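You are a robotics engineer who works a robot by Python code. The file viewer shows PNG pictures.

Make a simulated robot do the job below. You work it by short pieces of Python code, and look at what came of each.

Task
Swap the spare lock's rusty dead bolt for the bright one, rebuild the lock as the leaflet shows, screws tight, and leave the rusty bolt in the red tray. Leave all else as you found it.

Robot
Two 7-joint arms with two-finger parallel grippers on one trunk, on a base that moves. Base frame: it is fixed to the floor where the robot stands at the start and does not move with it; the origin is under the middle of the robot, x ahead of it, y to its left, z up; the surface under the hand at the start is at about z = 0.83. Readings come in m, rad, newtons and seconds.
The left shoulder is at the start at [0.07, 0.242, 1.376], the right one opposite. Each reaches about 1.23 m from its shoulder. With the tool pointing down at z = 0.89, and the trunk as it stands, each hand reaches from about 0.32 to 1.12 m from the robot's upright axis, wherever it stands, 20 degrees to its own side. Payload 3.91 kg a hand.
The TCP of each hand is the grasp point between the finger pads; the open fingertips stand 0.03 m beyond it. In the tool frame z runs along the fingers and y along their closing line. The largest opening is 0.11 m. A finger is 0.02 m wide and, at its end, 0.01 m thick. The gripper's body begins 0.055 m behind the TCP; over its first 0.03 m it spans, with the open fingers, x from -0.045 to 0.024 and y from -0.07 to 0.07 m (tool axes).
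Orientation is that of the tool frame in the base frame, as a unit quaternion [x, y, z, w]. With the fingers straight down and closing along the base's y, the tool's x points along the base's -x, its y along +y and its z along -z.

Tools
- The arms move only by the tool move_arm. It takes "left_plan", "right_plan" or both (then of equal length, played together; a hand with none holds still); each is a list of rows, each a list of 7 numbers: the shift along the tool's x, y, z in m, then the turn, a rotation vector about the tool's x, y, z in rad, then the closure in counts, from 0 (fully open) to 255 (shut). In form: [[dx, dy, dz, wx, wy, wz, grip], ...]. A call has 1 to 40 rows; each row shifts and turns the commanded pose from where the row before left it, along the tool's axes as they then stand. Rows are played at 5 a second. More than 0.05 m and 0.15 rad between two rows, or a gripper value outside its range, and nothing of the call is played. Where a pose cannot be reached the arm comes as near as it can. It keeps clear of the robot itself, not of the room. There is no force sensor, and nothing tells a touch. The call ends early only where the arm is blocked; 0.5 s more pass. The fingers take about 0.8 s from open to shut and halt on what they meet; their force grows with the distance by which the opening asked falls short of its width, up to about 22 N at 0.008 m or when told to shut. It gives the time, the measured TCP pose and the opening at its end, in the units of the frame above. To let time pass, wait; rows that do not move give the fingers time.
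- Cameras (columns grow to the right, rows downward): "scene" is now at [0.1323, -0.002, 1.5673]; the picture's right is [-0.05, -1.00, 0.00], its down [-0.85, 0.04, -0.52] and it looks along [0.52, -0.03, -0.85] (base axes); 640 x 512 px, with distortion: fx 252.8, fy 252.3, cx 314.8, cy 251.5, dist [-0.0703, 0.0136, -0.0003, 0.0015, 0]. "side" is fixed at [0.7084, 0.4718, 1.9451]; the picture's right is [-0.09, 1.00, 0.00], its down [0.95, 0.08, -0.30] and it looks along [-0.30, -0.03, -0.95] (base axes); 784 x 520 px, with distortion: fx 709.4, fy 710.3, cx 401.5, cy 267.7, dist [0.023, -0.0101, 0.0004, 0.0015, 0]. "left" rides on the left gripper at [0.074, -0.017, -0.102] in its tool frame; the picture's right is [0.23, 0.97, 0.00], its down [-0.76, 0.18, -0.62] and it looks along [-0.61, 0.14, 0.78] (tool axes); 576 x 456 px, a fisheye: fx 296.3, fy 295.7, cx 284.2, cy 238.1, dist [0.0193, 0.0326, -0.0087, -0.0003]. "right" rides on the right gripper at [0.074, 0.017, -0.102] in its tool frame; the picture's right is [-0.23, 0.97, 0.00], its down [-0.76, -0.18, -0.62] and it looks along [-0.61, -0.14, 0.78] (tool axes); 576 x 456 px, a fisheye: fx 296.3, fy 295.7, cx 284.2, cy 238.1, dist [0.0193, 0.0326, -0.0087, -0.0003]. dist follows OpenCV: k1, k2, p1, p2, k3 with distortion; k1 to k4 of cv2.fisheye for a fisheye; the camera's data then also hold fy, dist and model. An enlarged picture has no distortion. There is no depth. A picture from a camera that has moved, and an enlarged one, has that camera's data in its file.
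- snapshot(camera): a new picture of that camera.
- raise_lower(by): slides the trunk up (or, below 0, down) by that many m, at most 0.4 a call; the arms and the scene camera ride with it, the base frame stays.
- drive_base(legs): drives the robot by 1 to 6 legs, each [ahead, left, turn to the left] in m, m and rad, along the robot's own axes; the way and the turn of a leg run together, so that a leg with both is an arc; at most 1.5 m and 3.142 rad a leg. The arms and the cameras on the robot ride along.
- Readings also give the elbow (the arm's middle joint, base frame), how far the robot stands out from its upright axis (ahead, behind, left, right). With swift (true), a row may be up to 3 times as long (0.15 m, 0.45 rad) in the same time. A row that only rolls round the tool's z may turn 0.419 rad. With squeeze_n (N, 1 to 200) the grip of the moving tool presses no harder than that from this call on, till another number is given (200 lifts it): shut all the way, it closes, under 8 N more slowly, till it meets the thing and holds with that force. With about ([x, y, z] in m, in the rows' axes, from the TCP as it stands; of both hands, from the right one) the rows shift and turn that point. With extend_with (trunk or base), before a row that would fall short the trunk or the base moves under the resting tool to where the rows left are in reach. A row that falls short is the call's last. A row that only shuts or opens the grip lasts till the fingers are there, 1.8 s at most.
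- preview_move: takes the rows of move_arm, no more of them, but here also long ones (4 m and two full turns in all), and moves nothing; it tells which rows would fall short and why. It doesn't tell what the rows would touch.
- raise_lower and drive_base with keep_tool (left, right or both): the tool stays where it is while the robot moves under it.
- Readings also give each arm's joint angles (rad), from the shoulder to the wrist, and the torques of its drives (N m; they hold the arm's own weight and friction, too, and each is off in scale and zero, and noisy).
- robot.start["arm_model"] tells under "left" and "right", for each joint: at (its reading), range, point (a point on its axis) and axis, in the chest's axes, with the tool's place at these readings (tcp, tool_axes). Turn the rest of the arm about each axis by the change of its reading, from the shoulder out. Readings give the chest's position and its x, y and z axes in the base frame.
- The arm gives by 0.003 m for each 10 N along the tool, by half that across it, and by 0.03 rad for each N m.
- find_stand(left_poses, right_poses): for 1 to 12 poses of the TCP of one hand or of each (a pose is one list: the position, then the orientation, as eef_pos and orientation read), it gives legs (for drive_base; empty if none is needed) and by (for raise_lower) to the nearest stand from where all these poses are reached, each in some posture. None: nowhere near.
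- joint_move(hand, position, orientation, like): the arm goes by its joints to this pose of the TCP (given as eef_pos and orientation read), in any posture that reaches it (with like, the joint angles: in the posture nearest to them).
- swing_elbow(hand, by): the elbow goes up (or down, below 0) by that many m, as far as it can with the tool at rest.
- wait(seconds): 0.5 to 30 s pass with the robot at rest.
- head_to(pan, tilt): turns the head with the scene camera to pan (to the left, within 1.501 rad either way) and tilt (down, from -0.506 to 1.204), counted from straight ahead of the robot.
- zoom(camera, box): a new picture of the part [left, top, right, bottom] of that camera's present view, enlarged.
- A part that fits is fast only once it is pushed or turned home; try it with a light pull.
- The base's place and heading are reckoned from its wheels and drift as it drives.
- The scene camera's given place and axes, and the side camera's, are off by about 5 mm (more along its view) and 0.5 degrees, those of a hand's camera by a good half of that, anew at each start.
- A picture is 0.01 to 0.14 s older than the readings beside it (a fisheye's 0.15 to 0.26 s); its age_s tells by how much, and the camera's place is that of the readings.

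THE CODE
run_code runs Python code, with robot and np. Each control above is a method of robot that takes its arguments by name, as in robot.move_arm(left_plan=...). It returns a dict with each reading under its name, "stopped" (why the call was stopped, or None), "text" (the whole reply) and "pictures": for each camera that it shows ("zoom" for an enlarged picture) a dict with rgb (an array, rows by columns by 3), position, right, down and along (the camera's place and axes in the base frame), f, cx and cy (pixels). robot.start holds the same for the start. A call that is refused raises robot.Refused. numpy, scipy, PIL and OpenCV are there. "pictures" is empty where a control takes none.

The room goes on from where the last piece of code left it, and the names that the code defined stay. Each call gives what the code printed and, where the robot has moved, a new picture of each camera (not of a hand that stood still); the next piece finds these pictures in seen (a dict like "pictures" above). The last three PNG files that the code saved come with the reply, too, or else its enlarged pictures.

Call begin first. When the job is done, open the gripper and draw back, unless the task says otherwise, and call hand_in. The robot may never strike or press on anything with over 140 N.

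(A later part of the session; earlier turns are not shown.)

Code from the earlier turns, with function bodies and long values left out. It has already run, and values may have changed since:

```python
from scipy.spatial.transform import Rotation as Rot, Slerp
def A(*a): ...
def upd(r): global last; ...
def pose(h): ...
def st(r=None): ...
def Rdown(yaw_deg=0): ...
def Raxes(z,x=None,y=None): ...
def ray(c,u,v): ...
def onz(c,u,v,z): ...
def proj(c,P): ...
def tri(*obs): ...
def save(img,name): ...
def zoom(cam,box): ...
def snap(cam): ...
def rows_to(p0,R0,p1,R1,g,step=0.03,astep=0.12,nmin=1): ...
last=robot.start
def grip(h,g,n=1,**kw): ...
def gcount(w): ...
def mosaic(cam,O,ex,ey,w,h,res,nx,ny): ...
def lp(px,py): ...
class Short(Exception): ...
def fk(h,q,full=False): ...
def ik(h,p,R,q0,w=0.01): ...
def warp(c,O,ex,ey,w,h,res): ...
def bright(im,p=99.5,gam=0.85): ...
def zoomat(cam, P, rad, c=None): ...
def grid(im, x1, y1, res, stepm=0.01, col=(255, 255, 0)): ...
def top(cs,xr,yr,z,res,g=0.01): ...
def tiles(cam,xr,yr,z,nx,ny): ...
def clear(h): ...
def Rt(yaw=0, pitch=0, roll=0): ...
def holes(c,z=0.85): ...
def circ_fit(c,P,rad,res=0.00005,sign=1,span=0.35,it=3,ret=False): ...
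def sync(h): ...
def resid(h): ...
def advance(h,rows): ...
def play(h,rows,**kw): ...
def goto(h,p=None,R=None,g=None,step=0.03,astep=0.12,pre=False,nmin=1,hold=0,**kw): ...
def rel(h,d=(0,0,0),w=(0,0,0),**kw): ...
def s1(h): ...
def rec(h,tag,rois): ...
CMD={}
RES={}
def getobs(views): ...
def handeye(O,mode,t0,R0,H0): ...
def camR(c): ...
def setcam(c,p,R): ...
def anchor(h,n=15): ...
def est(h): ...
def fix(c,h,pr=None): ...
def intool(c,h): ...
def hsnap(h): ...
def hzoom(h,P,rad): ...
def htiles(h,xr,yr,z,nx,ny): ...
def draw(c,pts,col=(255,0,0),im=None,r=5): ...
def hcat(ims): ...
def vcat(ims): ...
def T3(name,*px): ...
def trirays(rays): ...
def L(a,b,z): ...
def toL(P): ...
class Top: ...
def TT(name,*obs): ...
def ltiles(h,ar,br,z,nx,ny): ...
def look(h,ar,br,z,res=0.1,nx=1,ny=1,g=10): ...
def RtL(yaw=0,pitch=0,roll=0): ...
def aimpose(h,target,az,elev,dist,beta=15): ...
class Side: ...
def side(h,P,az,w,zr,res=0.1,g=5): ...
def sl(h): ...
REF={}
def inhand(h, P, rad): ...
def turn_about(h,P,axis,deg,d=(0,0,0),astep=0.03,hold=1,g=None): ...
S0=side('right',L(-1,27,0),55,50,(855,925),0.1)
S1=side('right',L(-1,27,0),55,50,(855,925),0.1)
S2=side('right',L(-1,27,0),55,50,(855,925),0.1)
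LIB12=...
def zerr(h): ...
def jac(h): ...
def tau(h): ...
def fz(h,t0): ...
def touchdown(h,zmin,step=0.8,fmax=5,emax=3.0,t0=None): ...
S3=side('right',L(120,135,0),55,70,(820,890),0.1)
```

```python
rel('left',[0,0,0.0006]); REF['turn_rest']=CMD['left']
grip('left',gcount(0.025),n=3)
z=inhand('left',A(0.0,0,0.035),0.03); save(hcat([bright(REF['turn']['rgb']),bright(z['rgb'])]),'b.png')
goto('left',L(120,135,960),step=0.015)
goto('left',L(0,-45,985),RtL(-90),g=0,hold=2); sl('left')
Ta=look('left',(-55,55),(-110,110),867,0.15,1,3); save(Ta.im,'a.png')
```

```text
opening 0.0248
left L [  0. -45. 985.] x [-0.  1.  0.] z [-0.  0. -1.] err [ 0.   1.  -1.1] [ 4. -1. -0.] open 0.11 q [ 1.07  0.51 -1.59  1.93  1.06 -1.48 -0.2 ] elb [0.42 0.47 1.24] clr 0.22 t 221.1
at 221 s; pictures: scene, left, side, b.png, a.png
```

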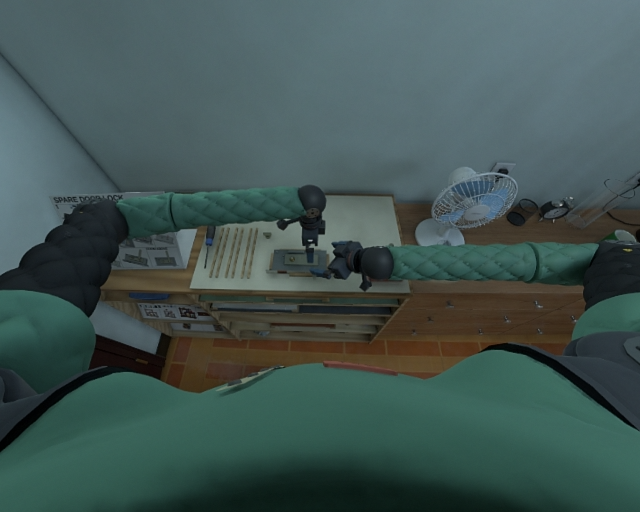

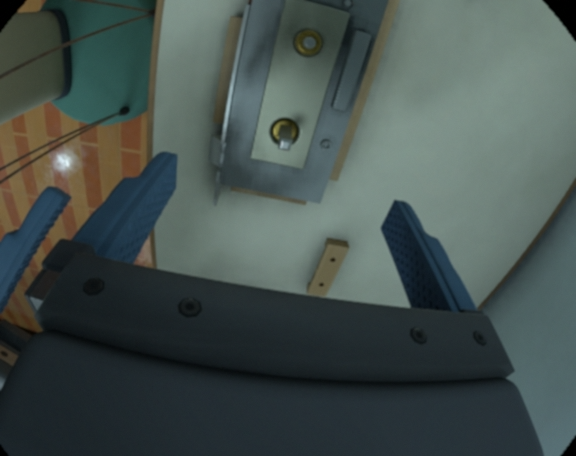

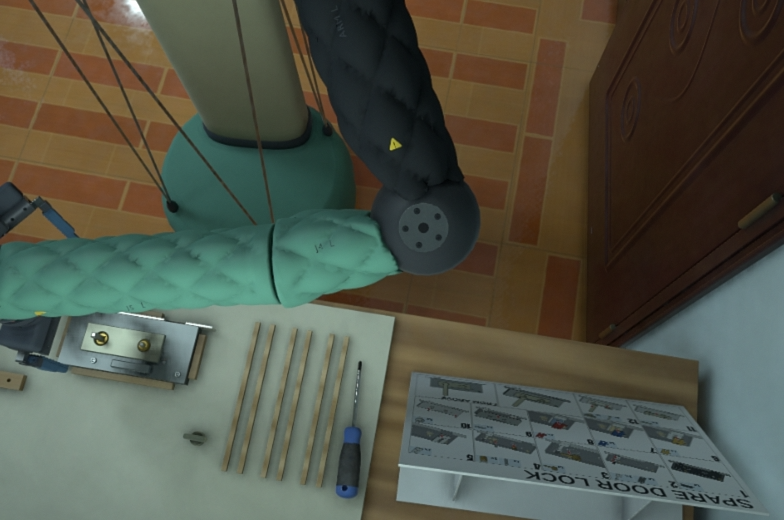

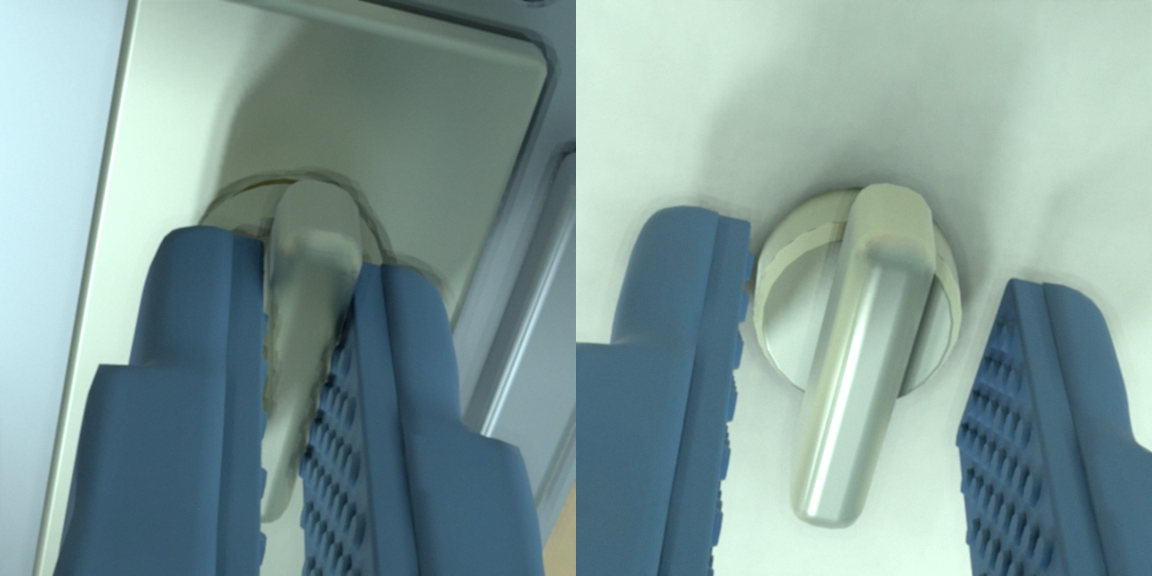

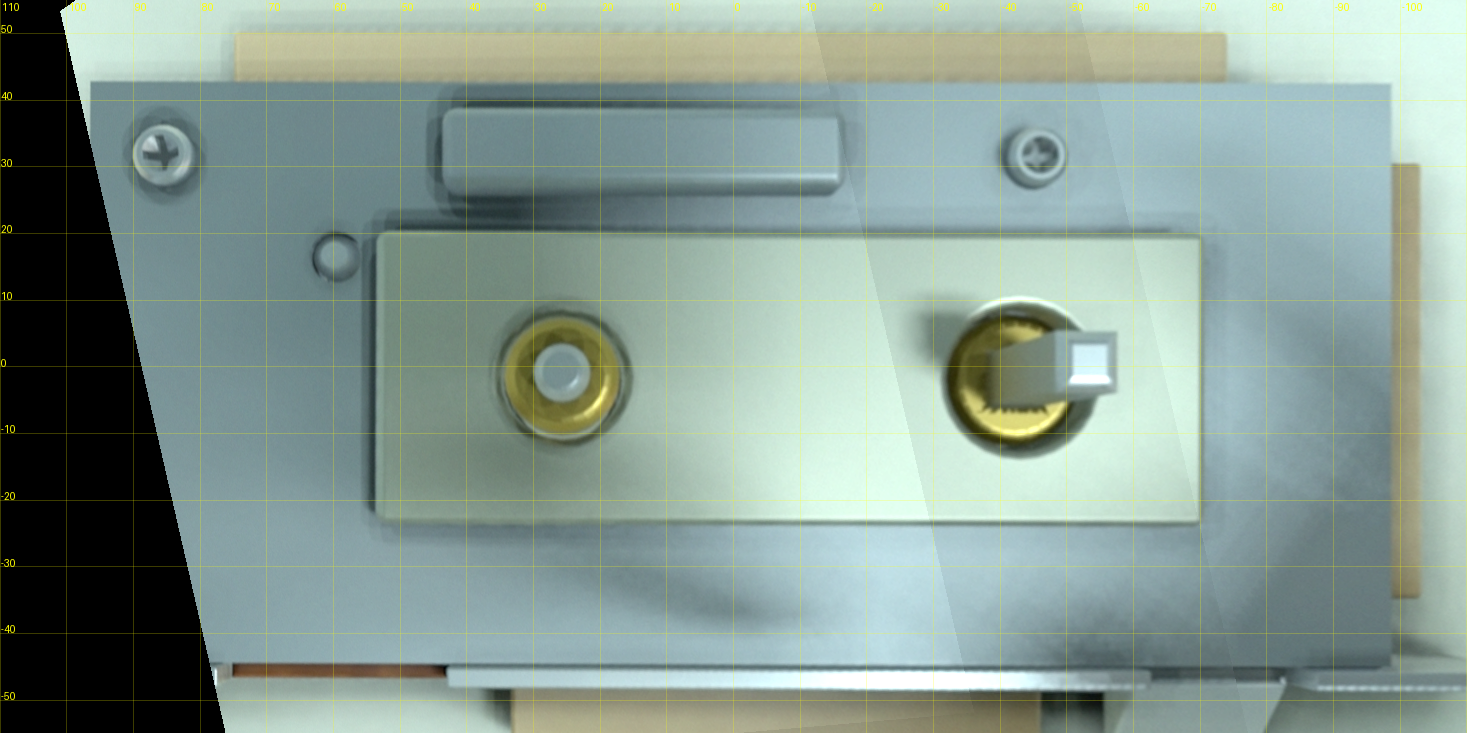

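```python
p,R=aimpose('right',L(0,-27,870),60,22,0.33); print(toL(p))
goto('right',p,R,hold=1); sl('right')
goto('left',L(-1.5,-27.5,950),g=gcount(0.050),step=0.01)
goto('left',L(-1.5,-27.5,903),step=0.006,hold=2); sl('left')
Ta=look('left',(-40,50),(-70,20),866,0.1); 
def tips(h,w=None):
    p,R=est(h); w=last[h+'_opening'] if w is None else w
    return [p+R.apply([x,s*(w/2+t),0.03]) for x in (-0.01,0.01) for s in (-1,1) for t in (0,0.01)]
Ta.mark(tips('left')); Ta.mark([A(P[0],P[1],0.864) for P in tips('left')],col=(0,0,255))
Sa=side('right',L(0,-27,0),60,110,(845,900),0.12)
save(Ta.im,'a.png'); save(Sa.im,'b.png')
```

```text
[ -77.2655 -190.8323  990.915 ]
right L [ -77.3 -190.8  990.9] x [-0.301 -0.521 -0.799] z [ 0.399  0.692 -0.602] err [-1.1 -1.1  1.5] [ 3. -1. -1.] open 0.1097 q [ 0.81  1.14 -1.63  2.27  0.16 -0.42  0.8 ] elb [ 0.18 -0.72  1.29] clr 0.19 t 222.4
left L [ -1.5 -27.5 903. ] x [-0.  1.  0.] z [-0.  0. -1.] err [-0.7 -0.1  0.1] [-6. -0.  2.] open 0.0502 q [ 1.    0.52 -1.64  1.84  0.99 -1.38 -0.25] elb [0.4  0.48 1.21] clr 0.21 t 225.7
at 226 s; pictures: scene, right, left, side, a.png, b.png
```

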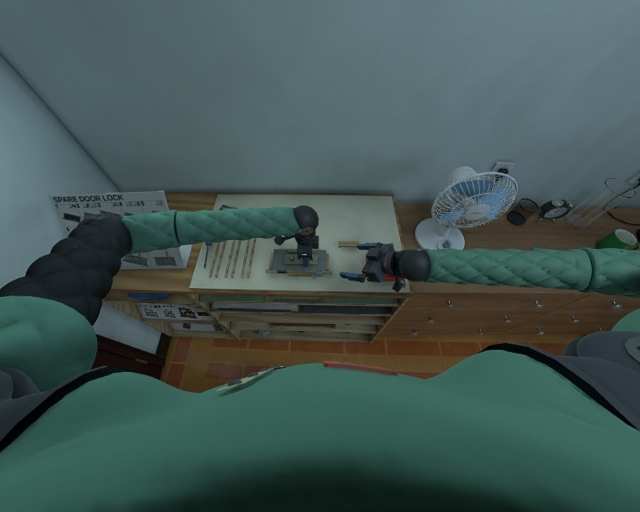

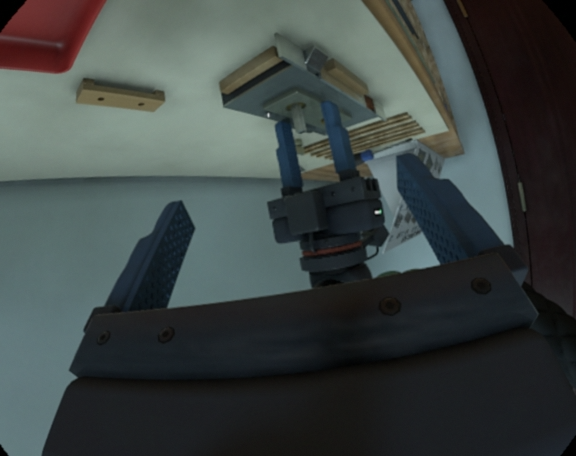

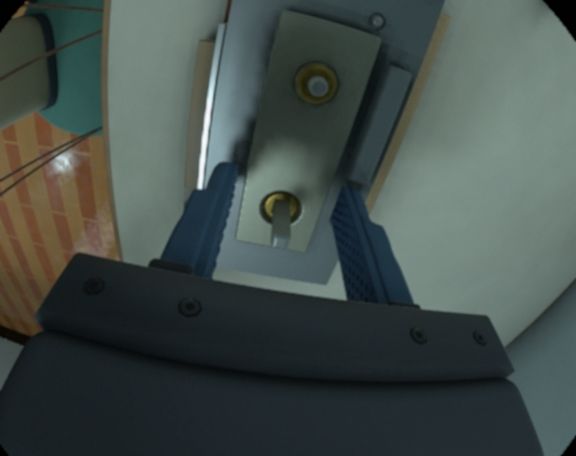

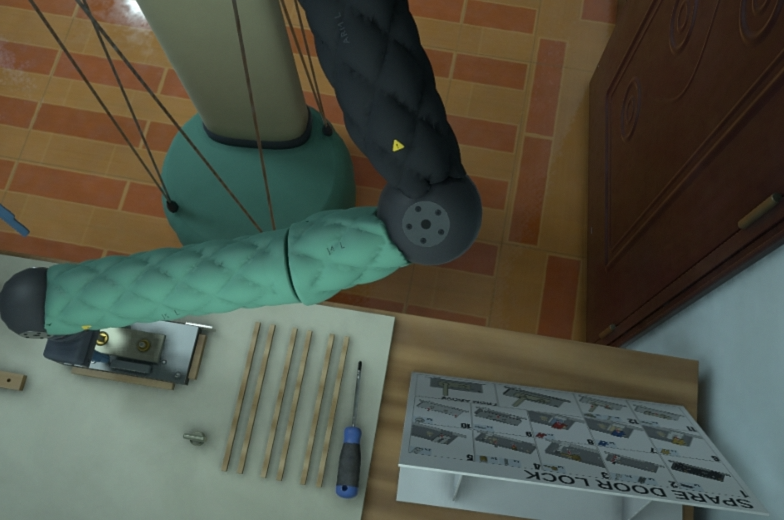

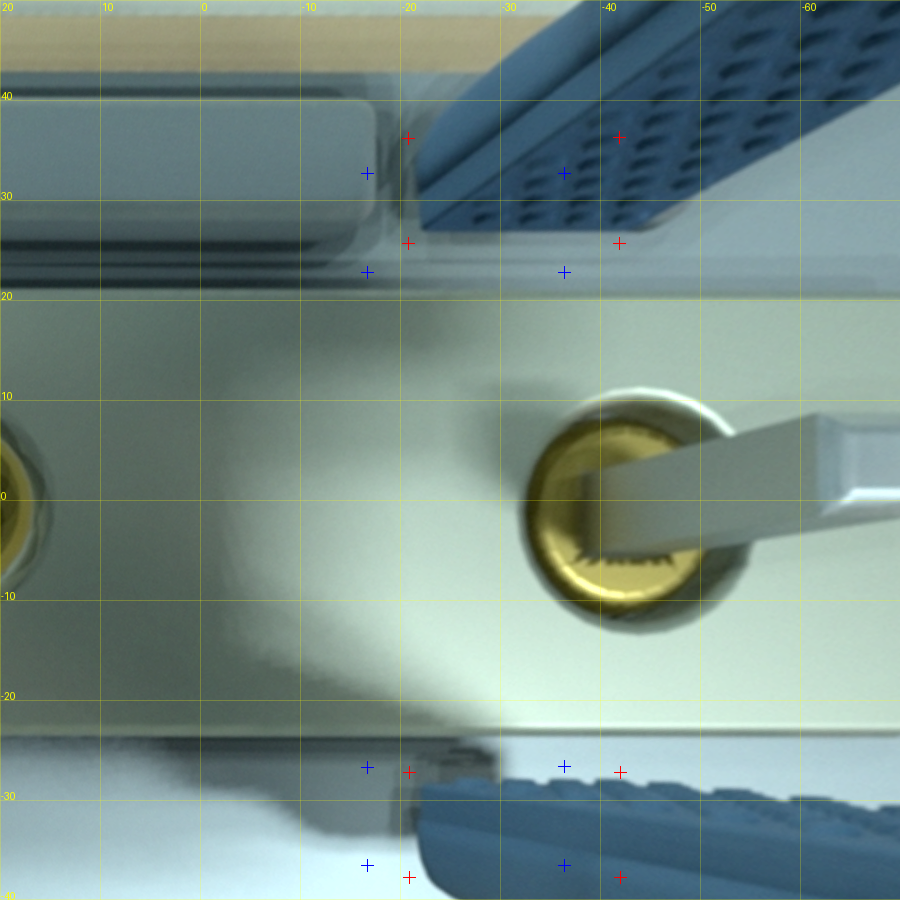

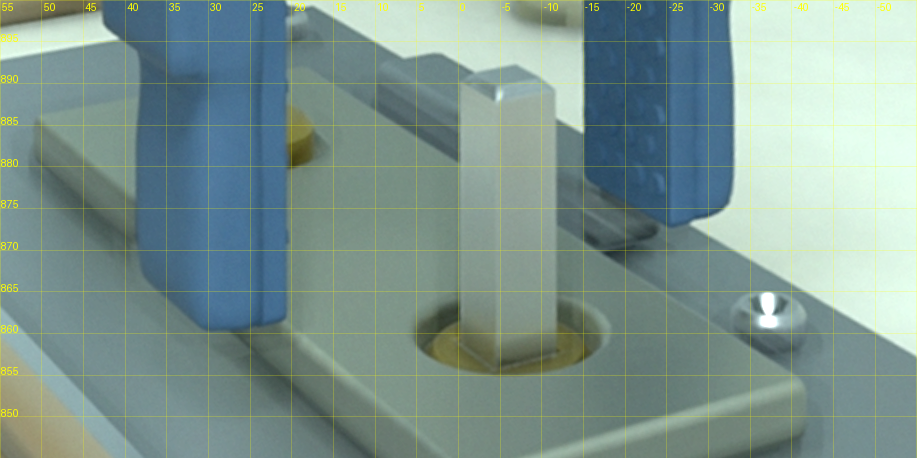

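```python
goto('left',L(-1.3,-27.3,896),step=0.002,hold=1); sl('left')
touchdown('left',889,fmax=3.5,emax=3)
Sa=side('right',L(0,-27,0),60,110,(845,900),0.12); save(Sa.im,'b.png')
```

```text
left L [ -1.3 -27.3 896. ] x [-0.  1.  0.] z [-0.  0. -1.] err [ 0.7  0.7 -1.8] [-4. -2.  2.] open 0.0502 q [ 1.01  0.52 -1.66  1.83  0.99 -1.36 -0.25] elb [0.4  0.48 1.21] clr 0.21 t 227.0
z,err,F [(895.2, -0.9, -1.1), (894.4, -1.1, -3.0), (893.6, -0.7, -0.0), (892.8, -1.0, -1.7), (892.0, -0.2, -1.5), (891.2, 0.4, 1.0), (890.4, 1.2, 3.3), (889.6, 2.0, 4.8)]
at 231 s; pictures: scene, left, side, b.png
```

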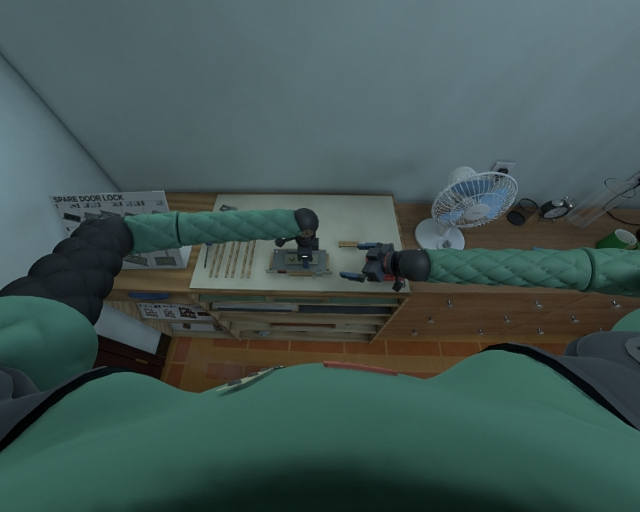

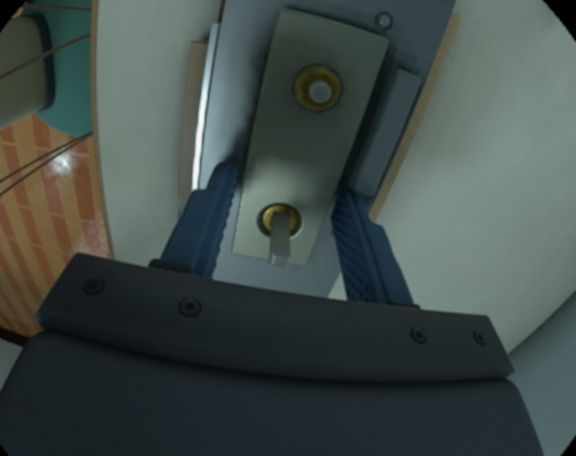

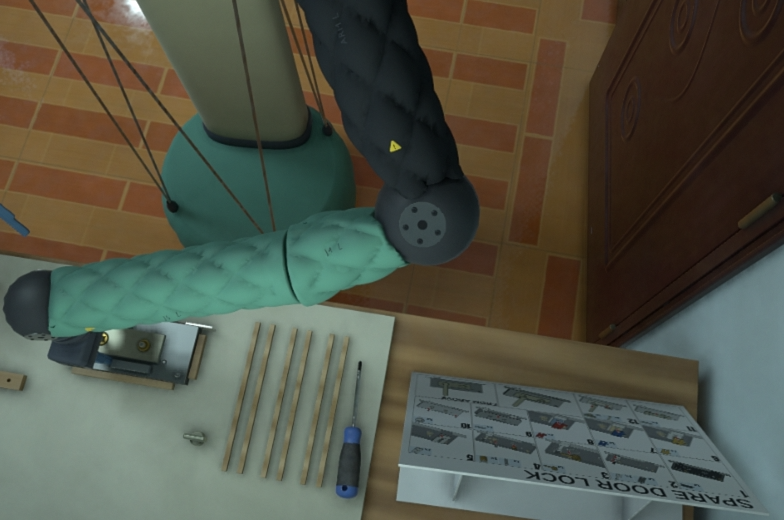

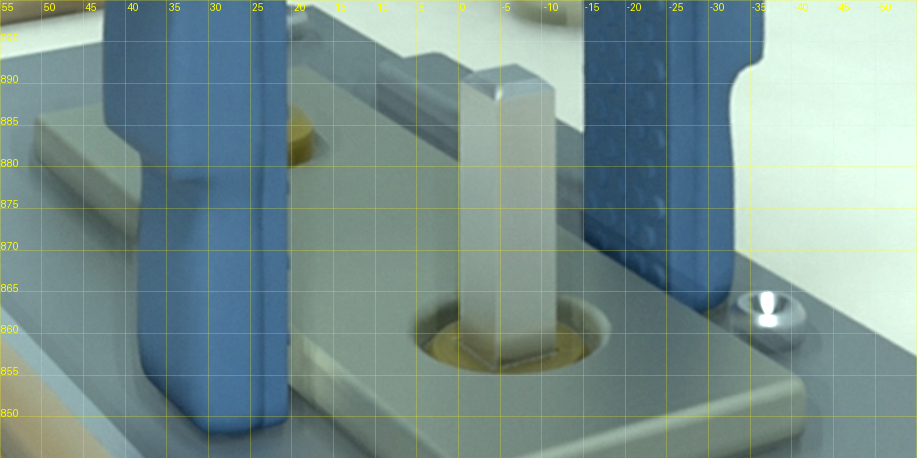

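```python
goto('left',L(-1.3,-27.3,892.7),hold=1)
grip('left',255,n=3,squeeze_n=200); sl('left')
def plate_imgs(): return [inhand('left',A(0.054,0,0.025),0.035),inhand('left',A(-0.015,0,0.025),0.035)]
REF['plate']=plate_imgs(); REF['plate_pose']=CMD['left']
rel('left',[0,0,0.006],step=0.0015,hold=1); sl('left')
S1=side('right',L(0,-7,0),60,130,(845,915),0.12)
rel('left',[0,0,0.010],step=0.002,hold=1); sl('left')
S2=side('right',L(0,-7,0),60,130,(845,915),0.12)
save(vcat([S1.im,S2.im]),'a.png')
save(vcat([hcat([bright(z['rgb']) for z in zs]) for zs in (REF['plate'],plate_imgs())]),'b.png')
```

```text
opening 0.0439
left L [ -1.3 -27.3 892.7] x [-0.  1.  0.] z [-0.  0. -1.] err [-0.2 -0.  -0.9] [-1. -4.  2.] open 0.0439 q [ 1.    0.51 -1.66  1.83  0.98 -1.36 -0.25] elb [0.4  0.48 1.21] clr 0.21 t 232.8
left L [ -1.3 -27.3 898.7] x [-0.  1.  0.] z [-0.  0. -1.] err [ 0.5  0.3 -0.9] [-1. -1.  2.] open 0.0439 q [ 1.01  0.52 -1.65  1.84  0.98 -1.37 -0.25] elb [0.4  0.48 1.21] clr 0.21 t 233.9
left L [ -1.3 -27.3 908.7] x [-0.  1.  0.] z [-0.  0. -1.] err [-1.6  1.4 -1.2] [-1. -1.  2.] open 0.0439 q [ 1.01  0.52 -1.65  1.85  0.99 -1.38 -0.24] elb [0.4  0.48 1.21] clr 0.21 t 235.3
at 235 s; pictures: scene, left, side, a.png, b.png
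```

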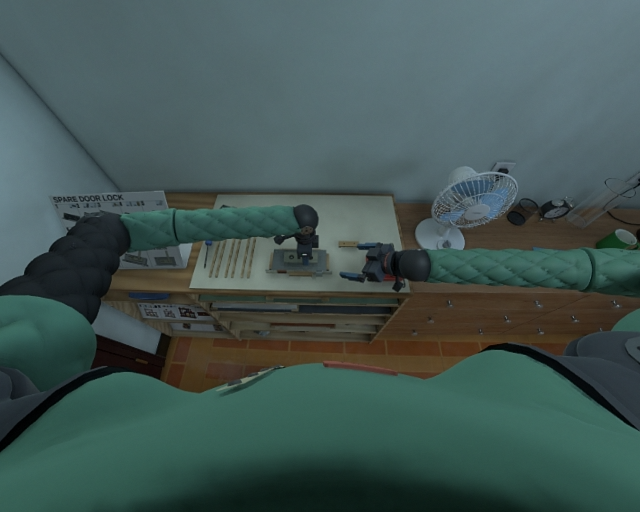

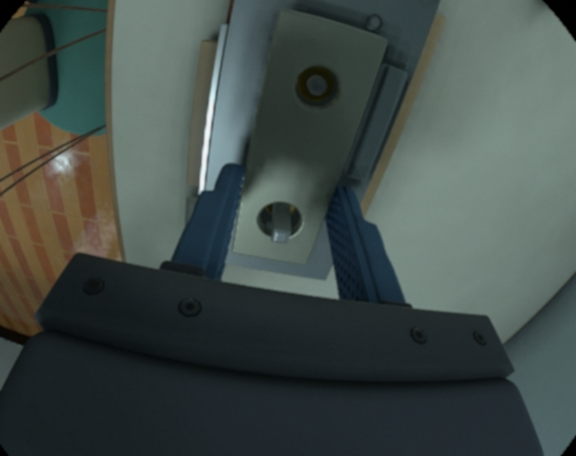

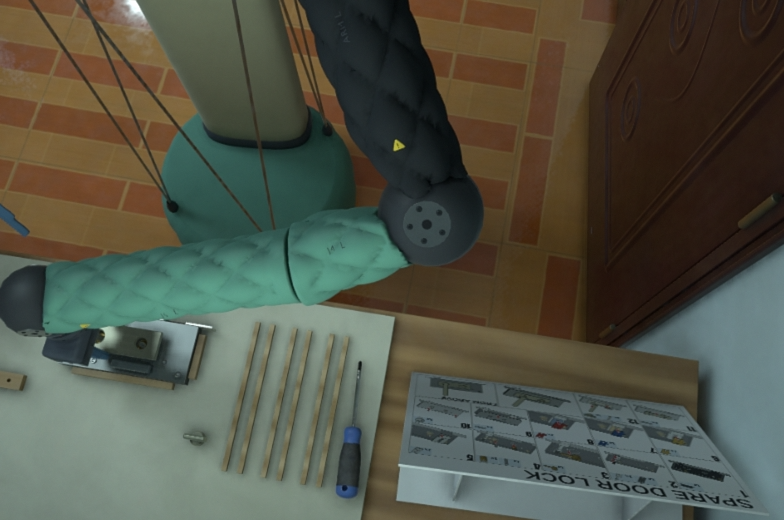

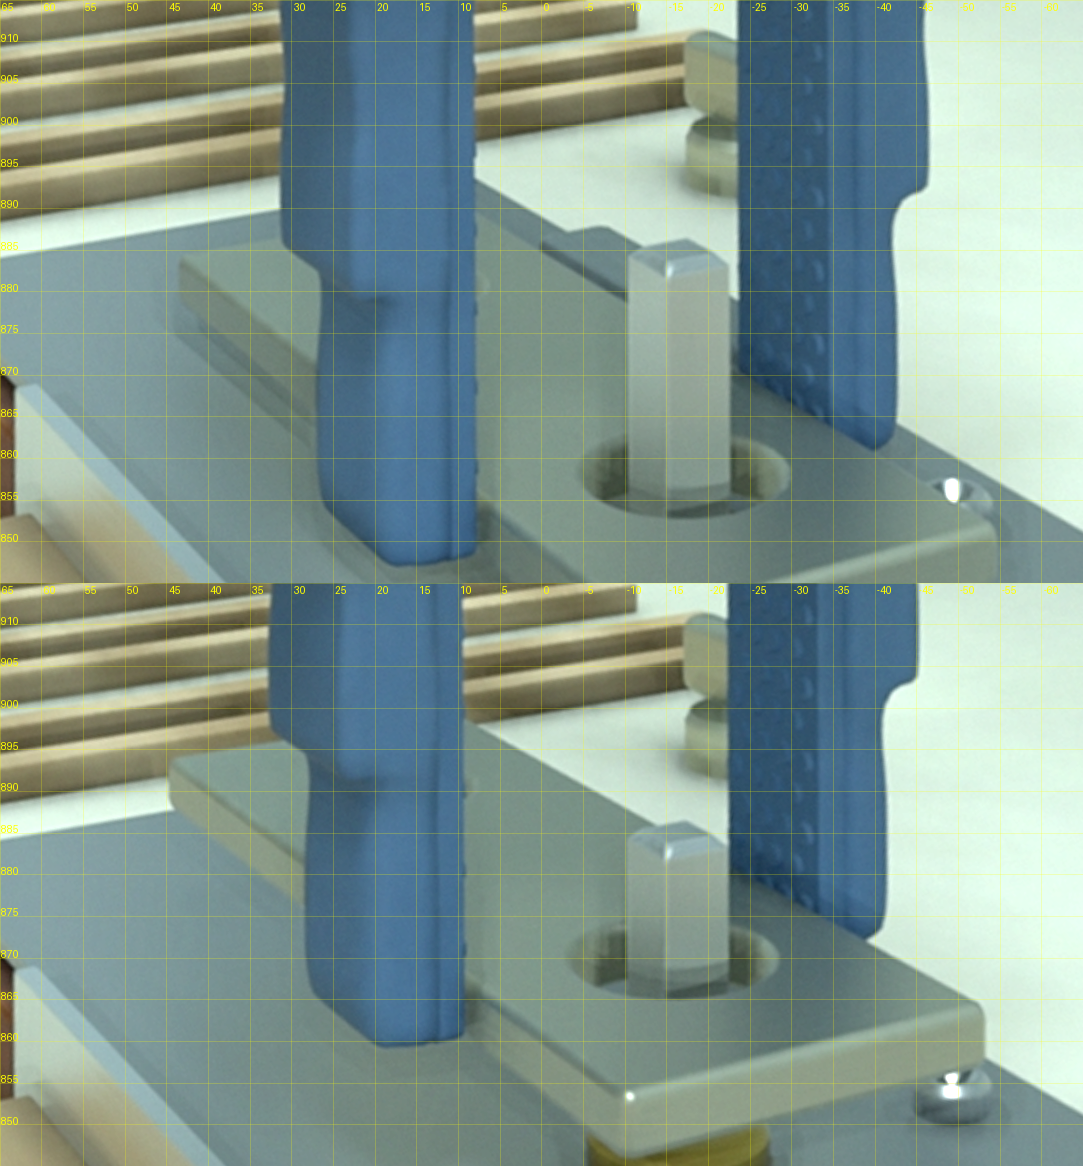

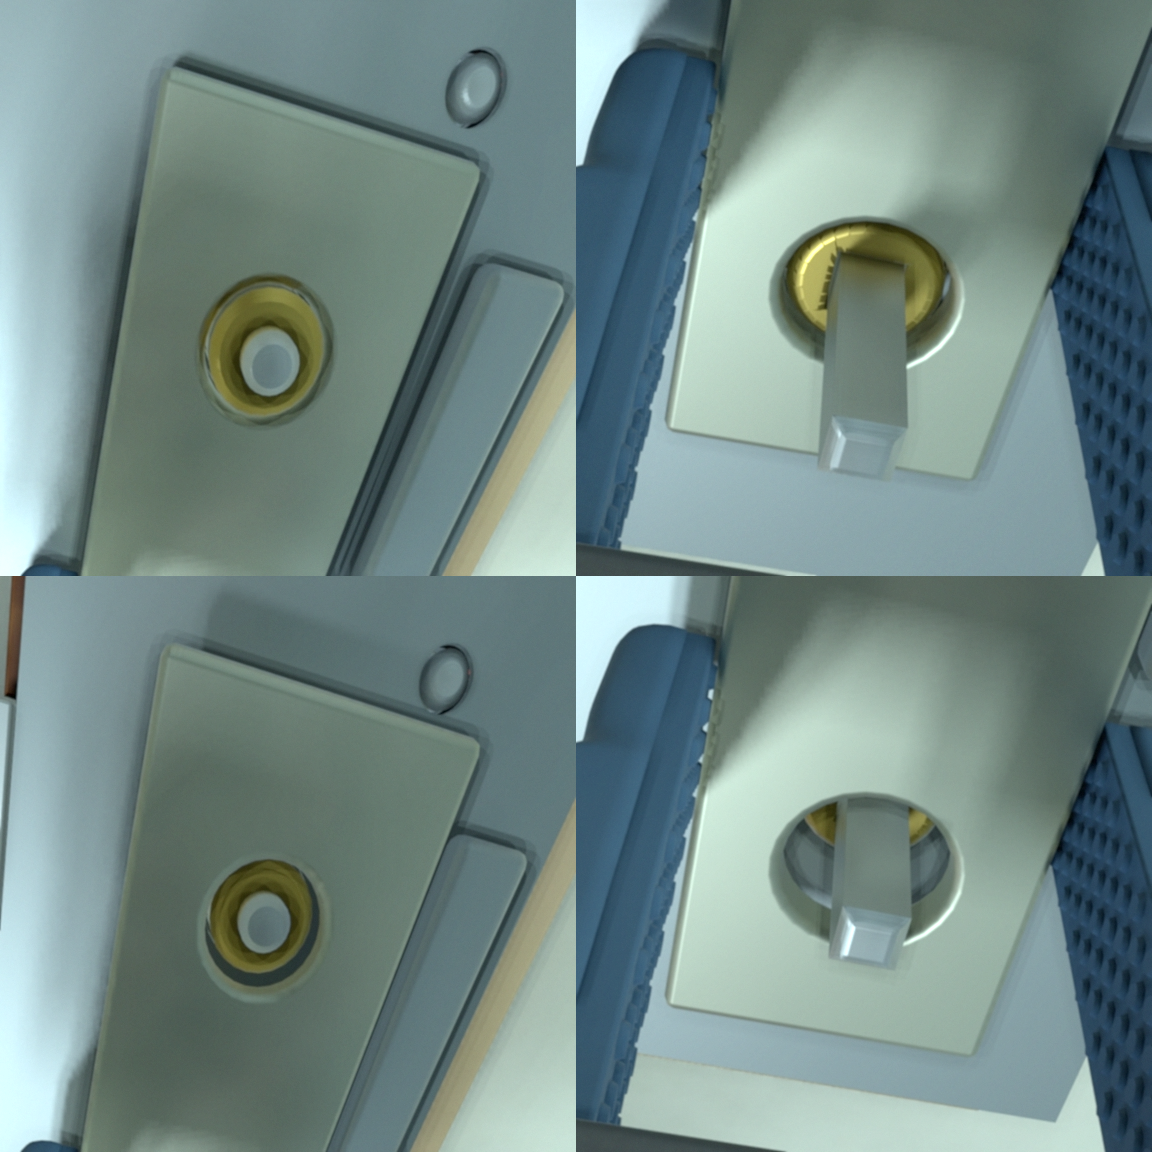

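```python
goto('left',L(-1.3,-27.3,950),step=0.006)
goto('left',L(240,-10,950),step=0.025); sl('left')
goto('left',L(240,-10,872),step=0.01,hold=1); sl('left')
touchdown('left',862,fmax=3.5,emax=3)
save(vcat([hcat([bright(z['rgb']) for z in zs]) for zs in (REF['plate'],plate_imgs())]),'b.png')
```

```text
left L [240. -10. 950.] x [-0.  1.  0.] z [-0.  0. -1.] err [-0.3  0.4  1.2] [-3. -0.  1.] open 0.0439 q [ 1.15  0.35 -1.54  1.33  1.2  -1.36 -0.64] elb [0.46 0.39 1.27] clr 0.20 t 239.6
left L [240. -10. 872.] x [-0.  1.  0.] z [-0.  0. -1.] err [-0.  -1.1  1.3] [-3. -0.  1.] open 0.0439 q [ 1.08  0.31 -1.57  1.21  1.17 -1.27 -0.68] elb [0.45 0.37 1.23] clr 0.19 t 241.8
z,err,F [(871.2, 0.9, 0.8), (870.4, -1.0, 0.7), (869.6, -0.1, 1.3), (868.8, 0.3, 3.3), (868.0, 1.1, 5.5)]
at 244 s; pictures: scene, left, side, b.png
```

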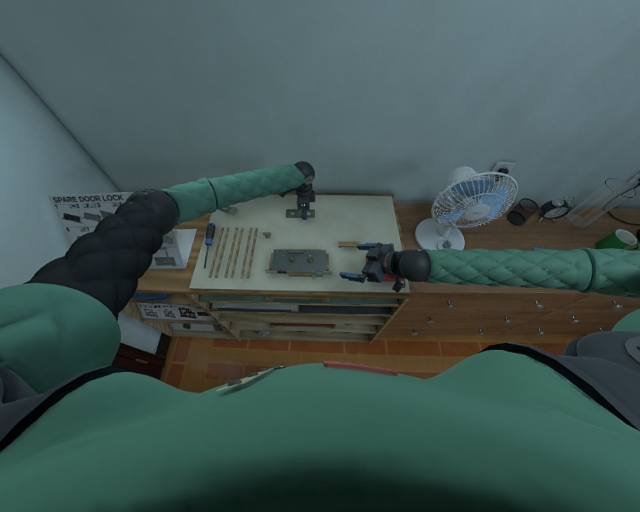

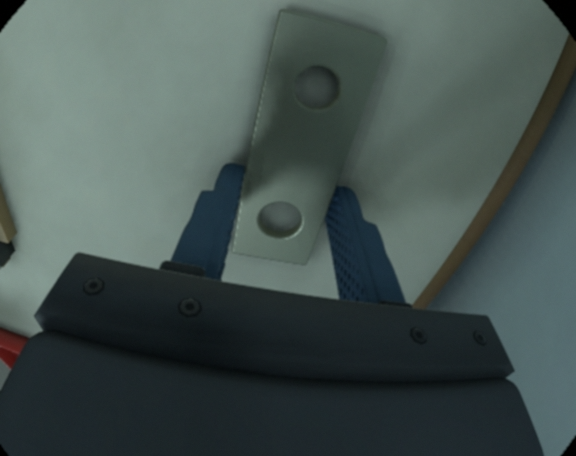

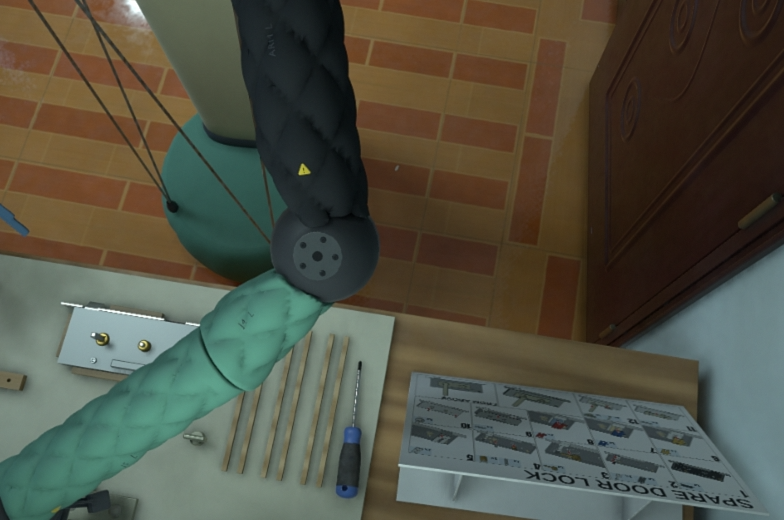

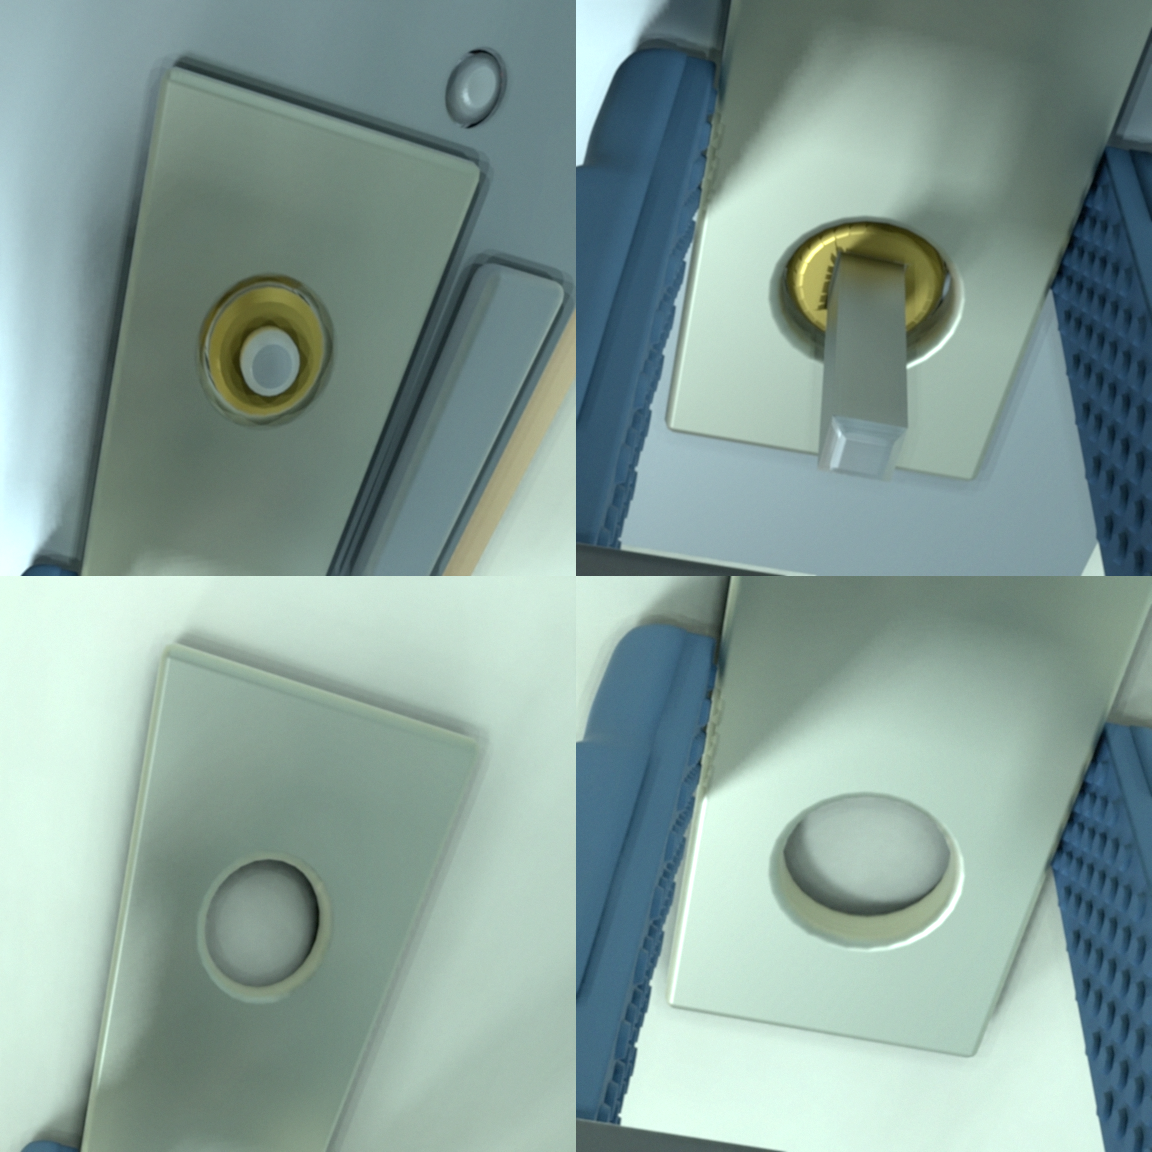

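```python
goto('left',L(240,-10,869.4)); REF['plate_rest']=CMD['left']
grip('left',gcount(0.056),n=3)
goto('left',L(240,-10,960),step=0.015)
goto('left',L(100,250,990),RtL(-30),g=0); sl('left')
goto('left',L(110,365,975),RtL(0),hold=2); sl('left')
Ta=look('left',(-50,180),(335,400),854,0.2,3,1)
goto('left',L(90,330,975),RtL(-70),hold=2); sl('left')
Tb=look('left',(-50,180),(335,400),854,0.2,3,1)
save(hcat([Ta.im,Tb.im]),'a.png')
```

```text
opening 0.0557
left L [100. 250. 990.] x [-0.866  0.5   -0.   ] z [ 0.  0. -1.] err [ 0.9  0.4 -0.2] [ 1. -4.  1.] open 0.1098 q [ 1.03  0.88 -1.41  1.79  1.17 -1.38  0.32] elb [0.31 0.64 1.29] clr 0.13 t 250.2
left L [110. 365. 975.] x [-1. -0. -0.] z [ 0.  0. -1.] err [-0.4  0.2  0.5] [ 2. -2. -4.] open 0.1098 q [ 0.98  0.98 -1.34  1.7   1.21 -1.34  0.63] elb [0.26 0.67 1.3 ] clr 0.05 t 252.3
left L [ 90. 330. 975.] x [-0.342  0.94  -0.   ] z [-0. -0. -1.] err [-0.2 -0.6 -0.3] [-3. -1.  5.] open 0.1098 q [ 1.04  0.98 -1.46  1.76  1.21 -1.3  -0.49] elb [0.28 0.67 1.32] clr 0.07 t 255.0
at 255 s; pictures: scene, left, side, a.png
```

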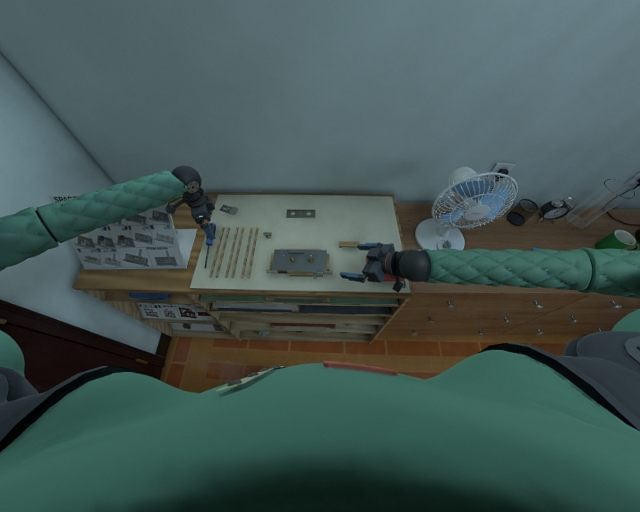

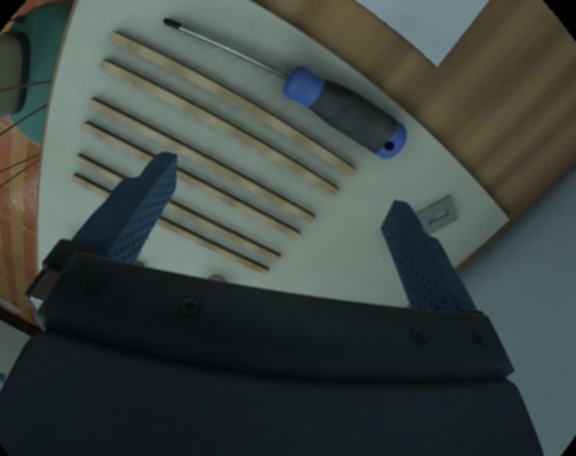

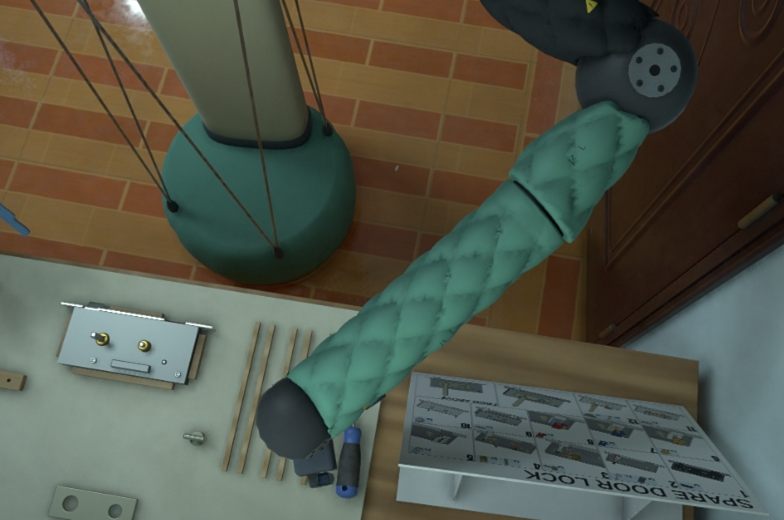

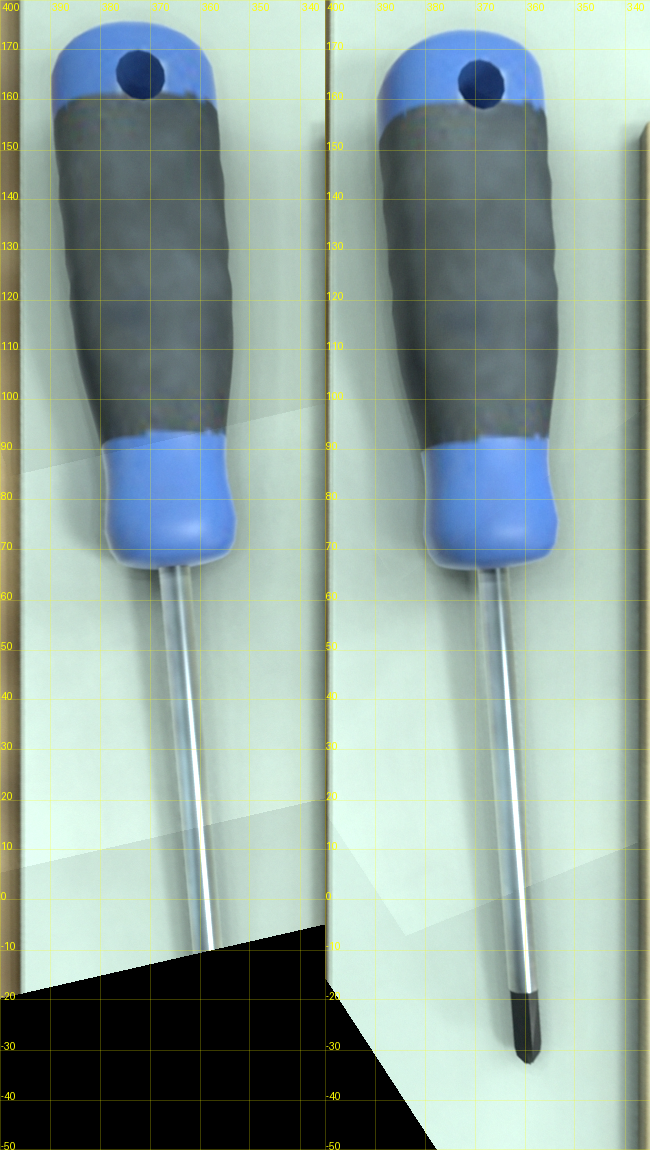

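```python
Rg=Rot.from_euler('x',8,degrees=True)*Rdown(0); print(Rg.apply([0,0,1]))
Pn=L(85.5,367,851.5)
goto('left',Pn-Rg.apply([0,0,0.11]),Rg,g=gcount(0.038)); sl('left')
goto('left',Pn-Rg.apply([0,0,0.055]),Rg,step=0.01,hold=1); sl('left')
Ta=look('left',(40,130),(335,400),851.5,0.12); Ta.mark([Pn])
zs=zoom('side',[300,330,450,500])
save(hcat([Ta.im,bright(zs['rgb'])]),'a.png')
```

```text
[ 0.      0.1392 -0.9903]
left L [ 86.7 351.7 960.4] x [-0.997 -0.08   0.   ] z [-0.011  0.139 -0.99 ] err [-0.   0.7  1. ] [ 3. -6.  2.] open 0.0384 q [ 0.95  0.96 -1.37  1.75  1.06 -1.43  0.82] elb [0.27 0.67 1.29] clr 0.07 t 257.6
left L [ 86.1 359.4 906. ] x [-0.997 -0.08   0.   ] z [-0.011  0.139 -0.99 ] err [-1.3 -0.4 -0.7] [ 1. -2. -2.] open 0.0384 q [ 0.92  0.94 -1.4   1.68  1.03 -1.35  0.8 ] elb [0.27 0.66 1.27] clr 0.04 t 259.3
at 259 s; pictures: scene, left, side, a.png
```

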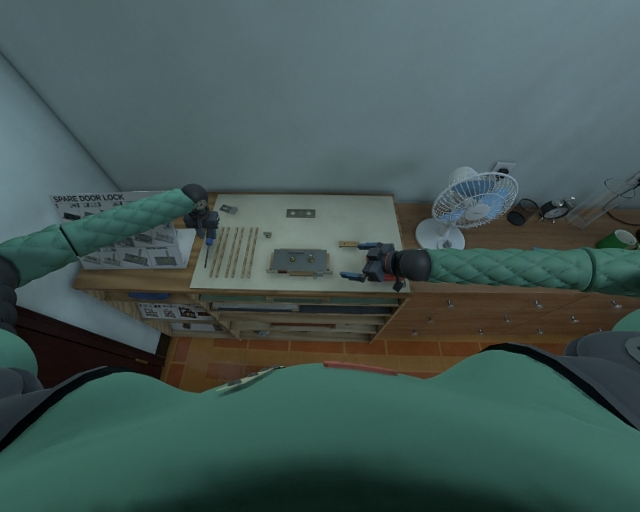

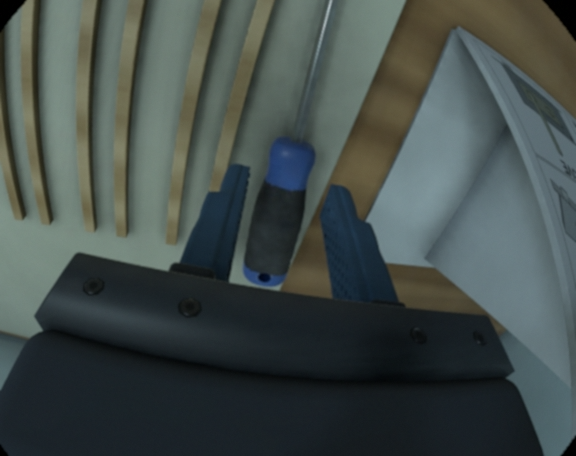

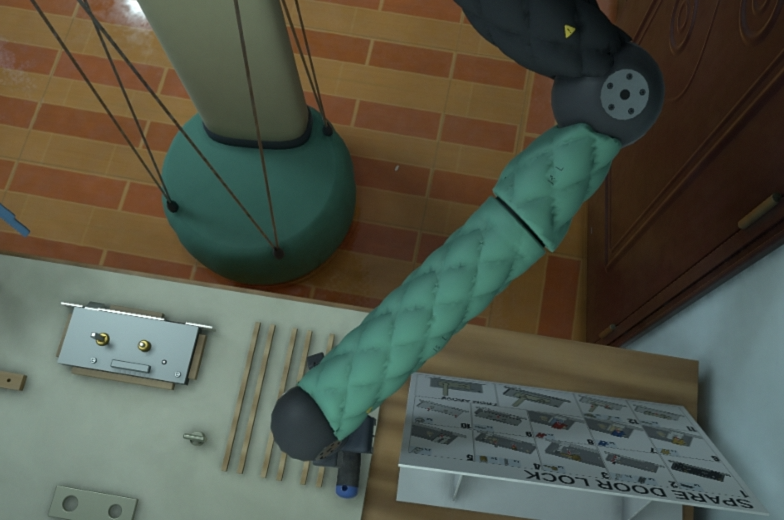

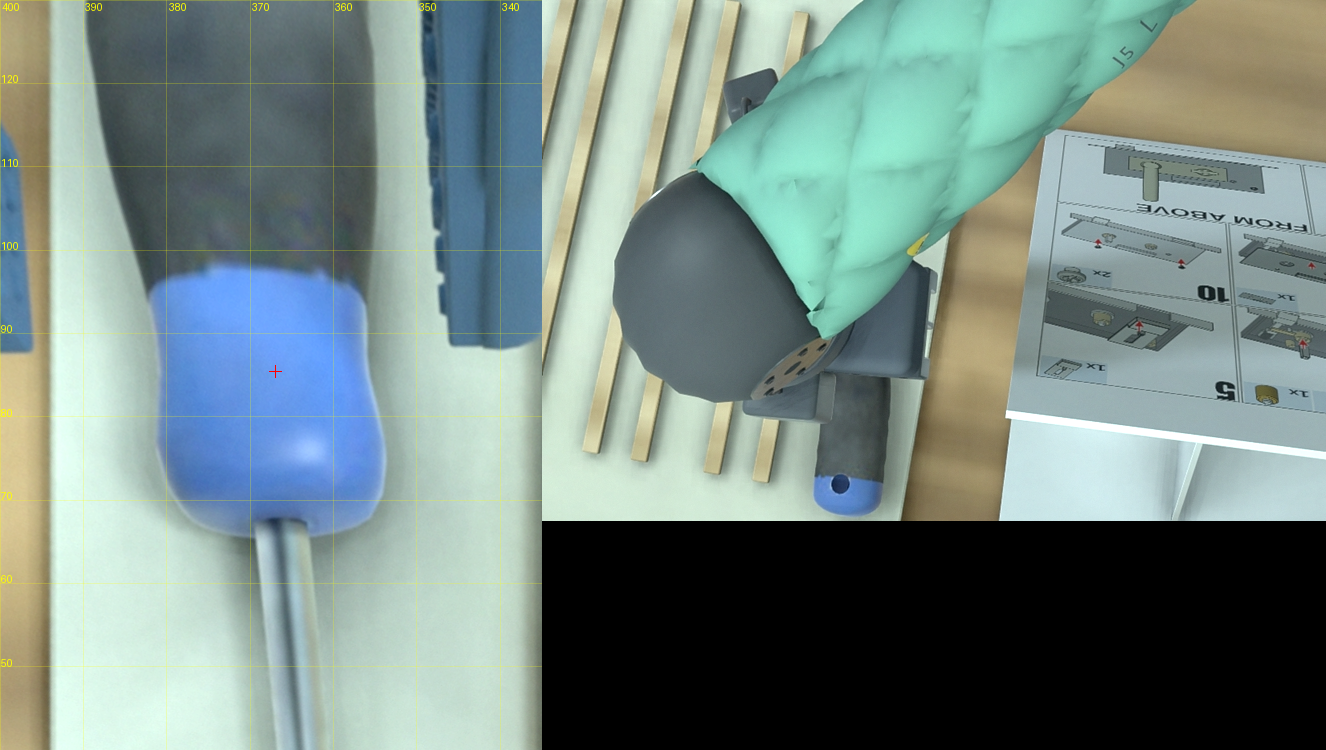

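```python
Pn=L(86,368,851.5)
goto('left',Pn-Rg.apply([0,0,0.023]),Rg,step=0.005,hold=1); sl('left')
grip('left',255,n=3,squeeze_n=200); sl('left'); REF['driver_rest']=CMD['left']
def drv_imgs(): return [inhand('left',A(0.075,0,0.023),0.05),inhand('left',A(0,0,0.023),0.04)]
REF['driver']=drv_imgs()
rel('left',[0,0,0.02],step=0.004,hold=1)
rel('left',[0,-0.05,0.08],step=0.015,hold=2); sl('left')
save(vcat([hcat([bright(z['rgb']) for z in zs]) for zs in (REF['driver'],drv_imgs())]),'b.png')
```

```text
left L [ 86.3 364.8 874.3] x [-0.997 -0.08   0.   ] z [-0.011  0.139 -0.99 ] err [-0.6 -0.8 -1.1] [ 1. -2. -2.] open 0.0384 q [ 0.89  0.92 -1.4   1.63  1.01 -1.31  0.78] elb [0.27 0.65 1.25] clr 0.03 t 261.0
opening 0.0257
left L [ 86.3 364.8 874.3] x [-0.997 -0.08   0.   ] z [-0.011  0.139 -0.99 ] err [-0.8 -1.1 -2.3] [ 1. -2. -2.] open 0.0257 q [ 0.89  0.92 -1.4   1.62  1.01 -1.31  0.78] elb [0.27 0.65 1.25] clr 0.03 t 261.9
left L [ 90.3 315.  974.3] x [-0.997 -0.08   0.   ] z [-0.011  0.139 -0.99 ] err [-1.2 -0.9 -0.5] [ 1. -2. -2.] open 0.0257 q [ 0.96  0.92 -1.36  1.78  1.06 -1.48  0.87] elb [0.28 0.65 1.28] clr 0.10 t 265.1
at 265 s; pictures: scene, left, side, b.png
```

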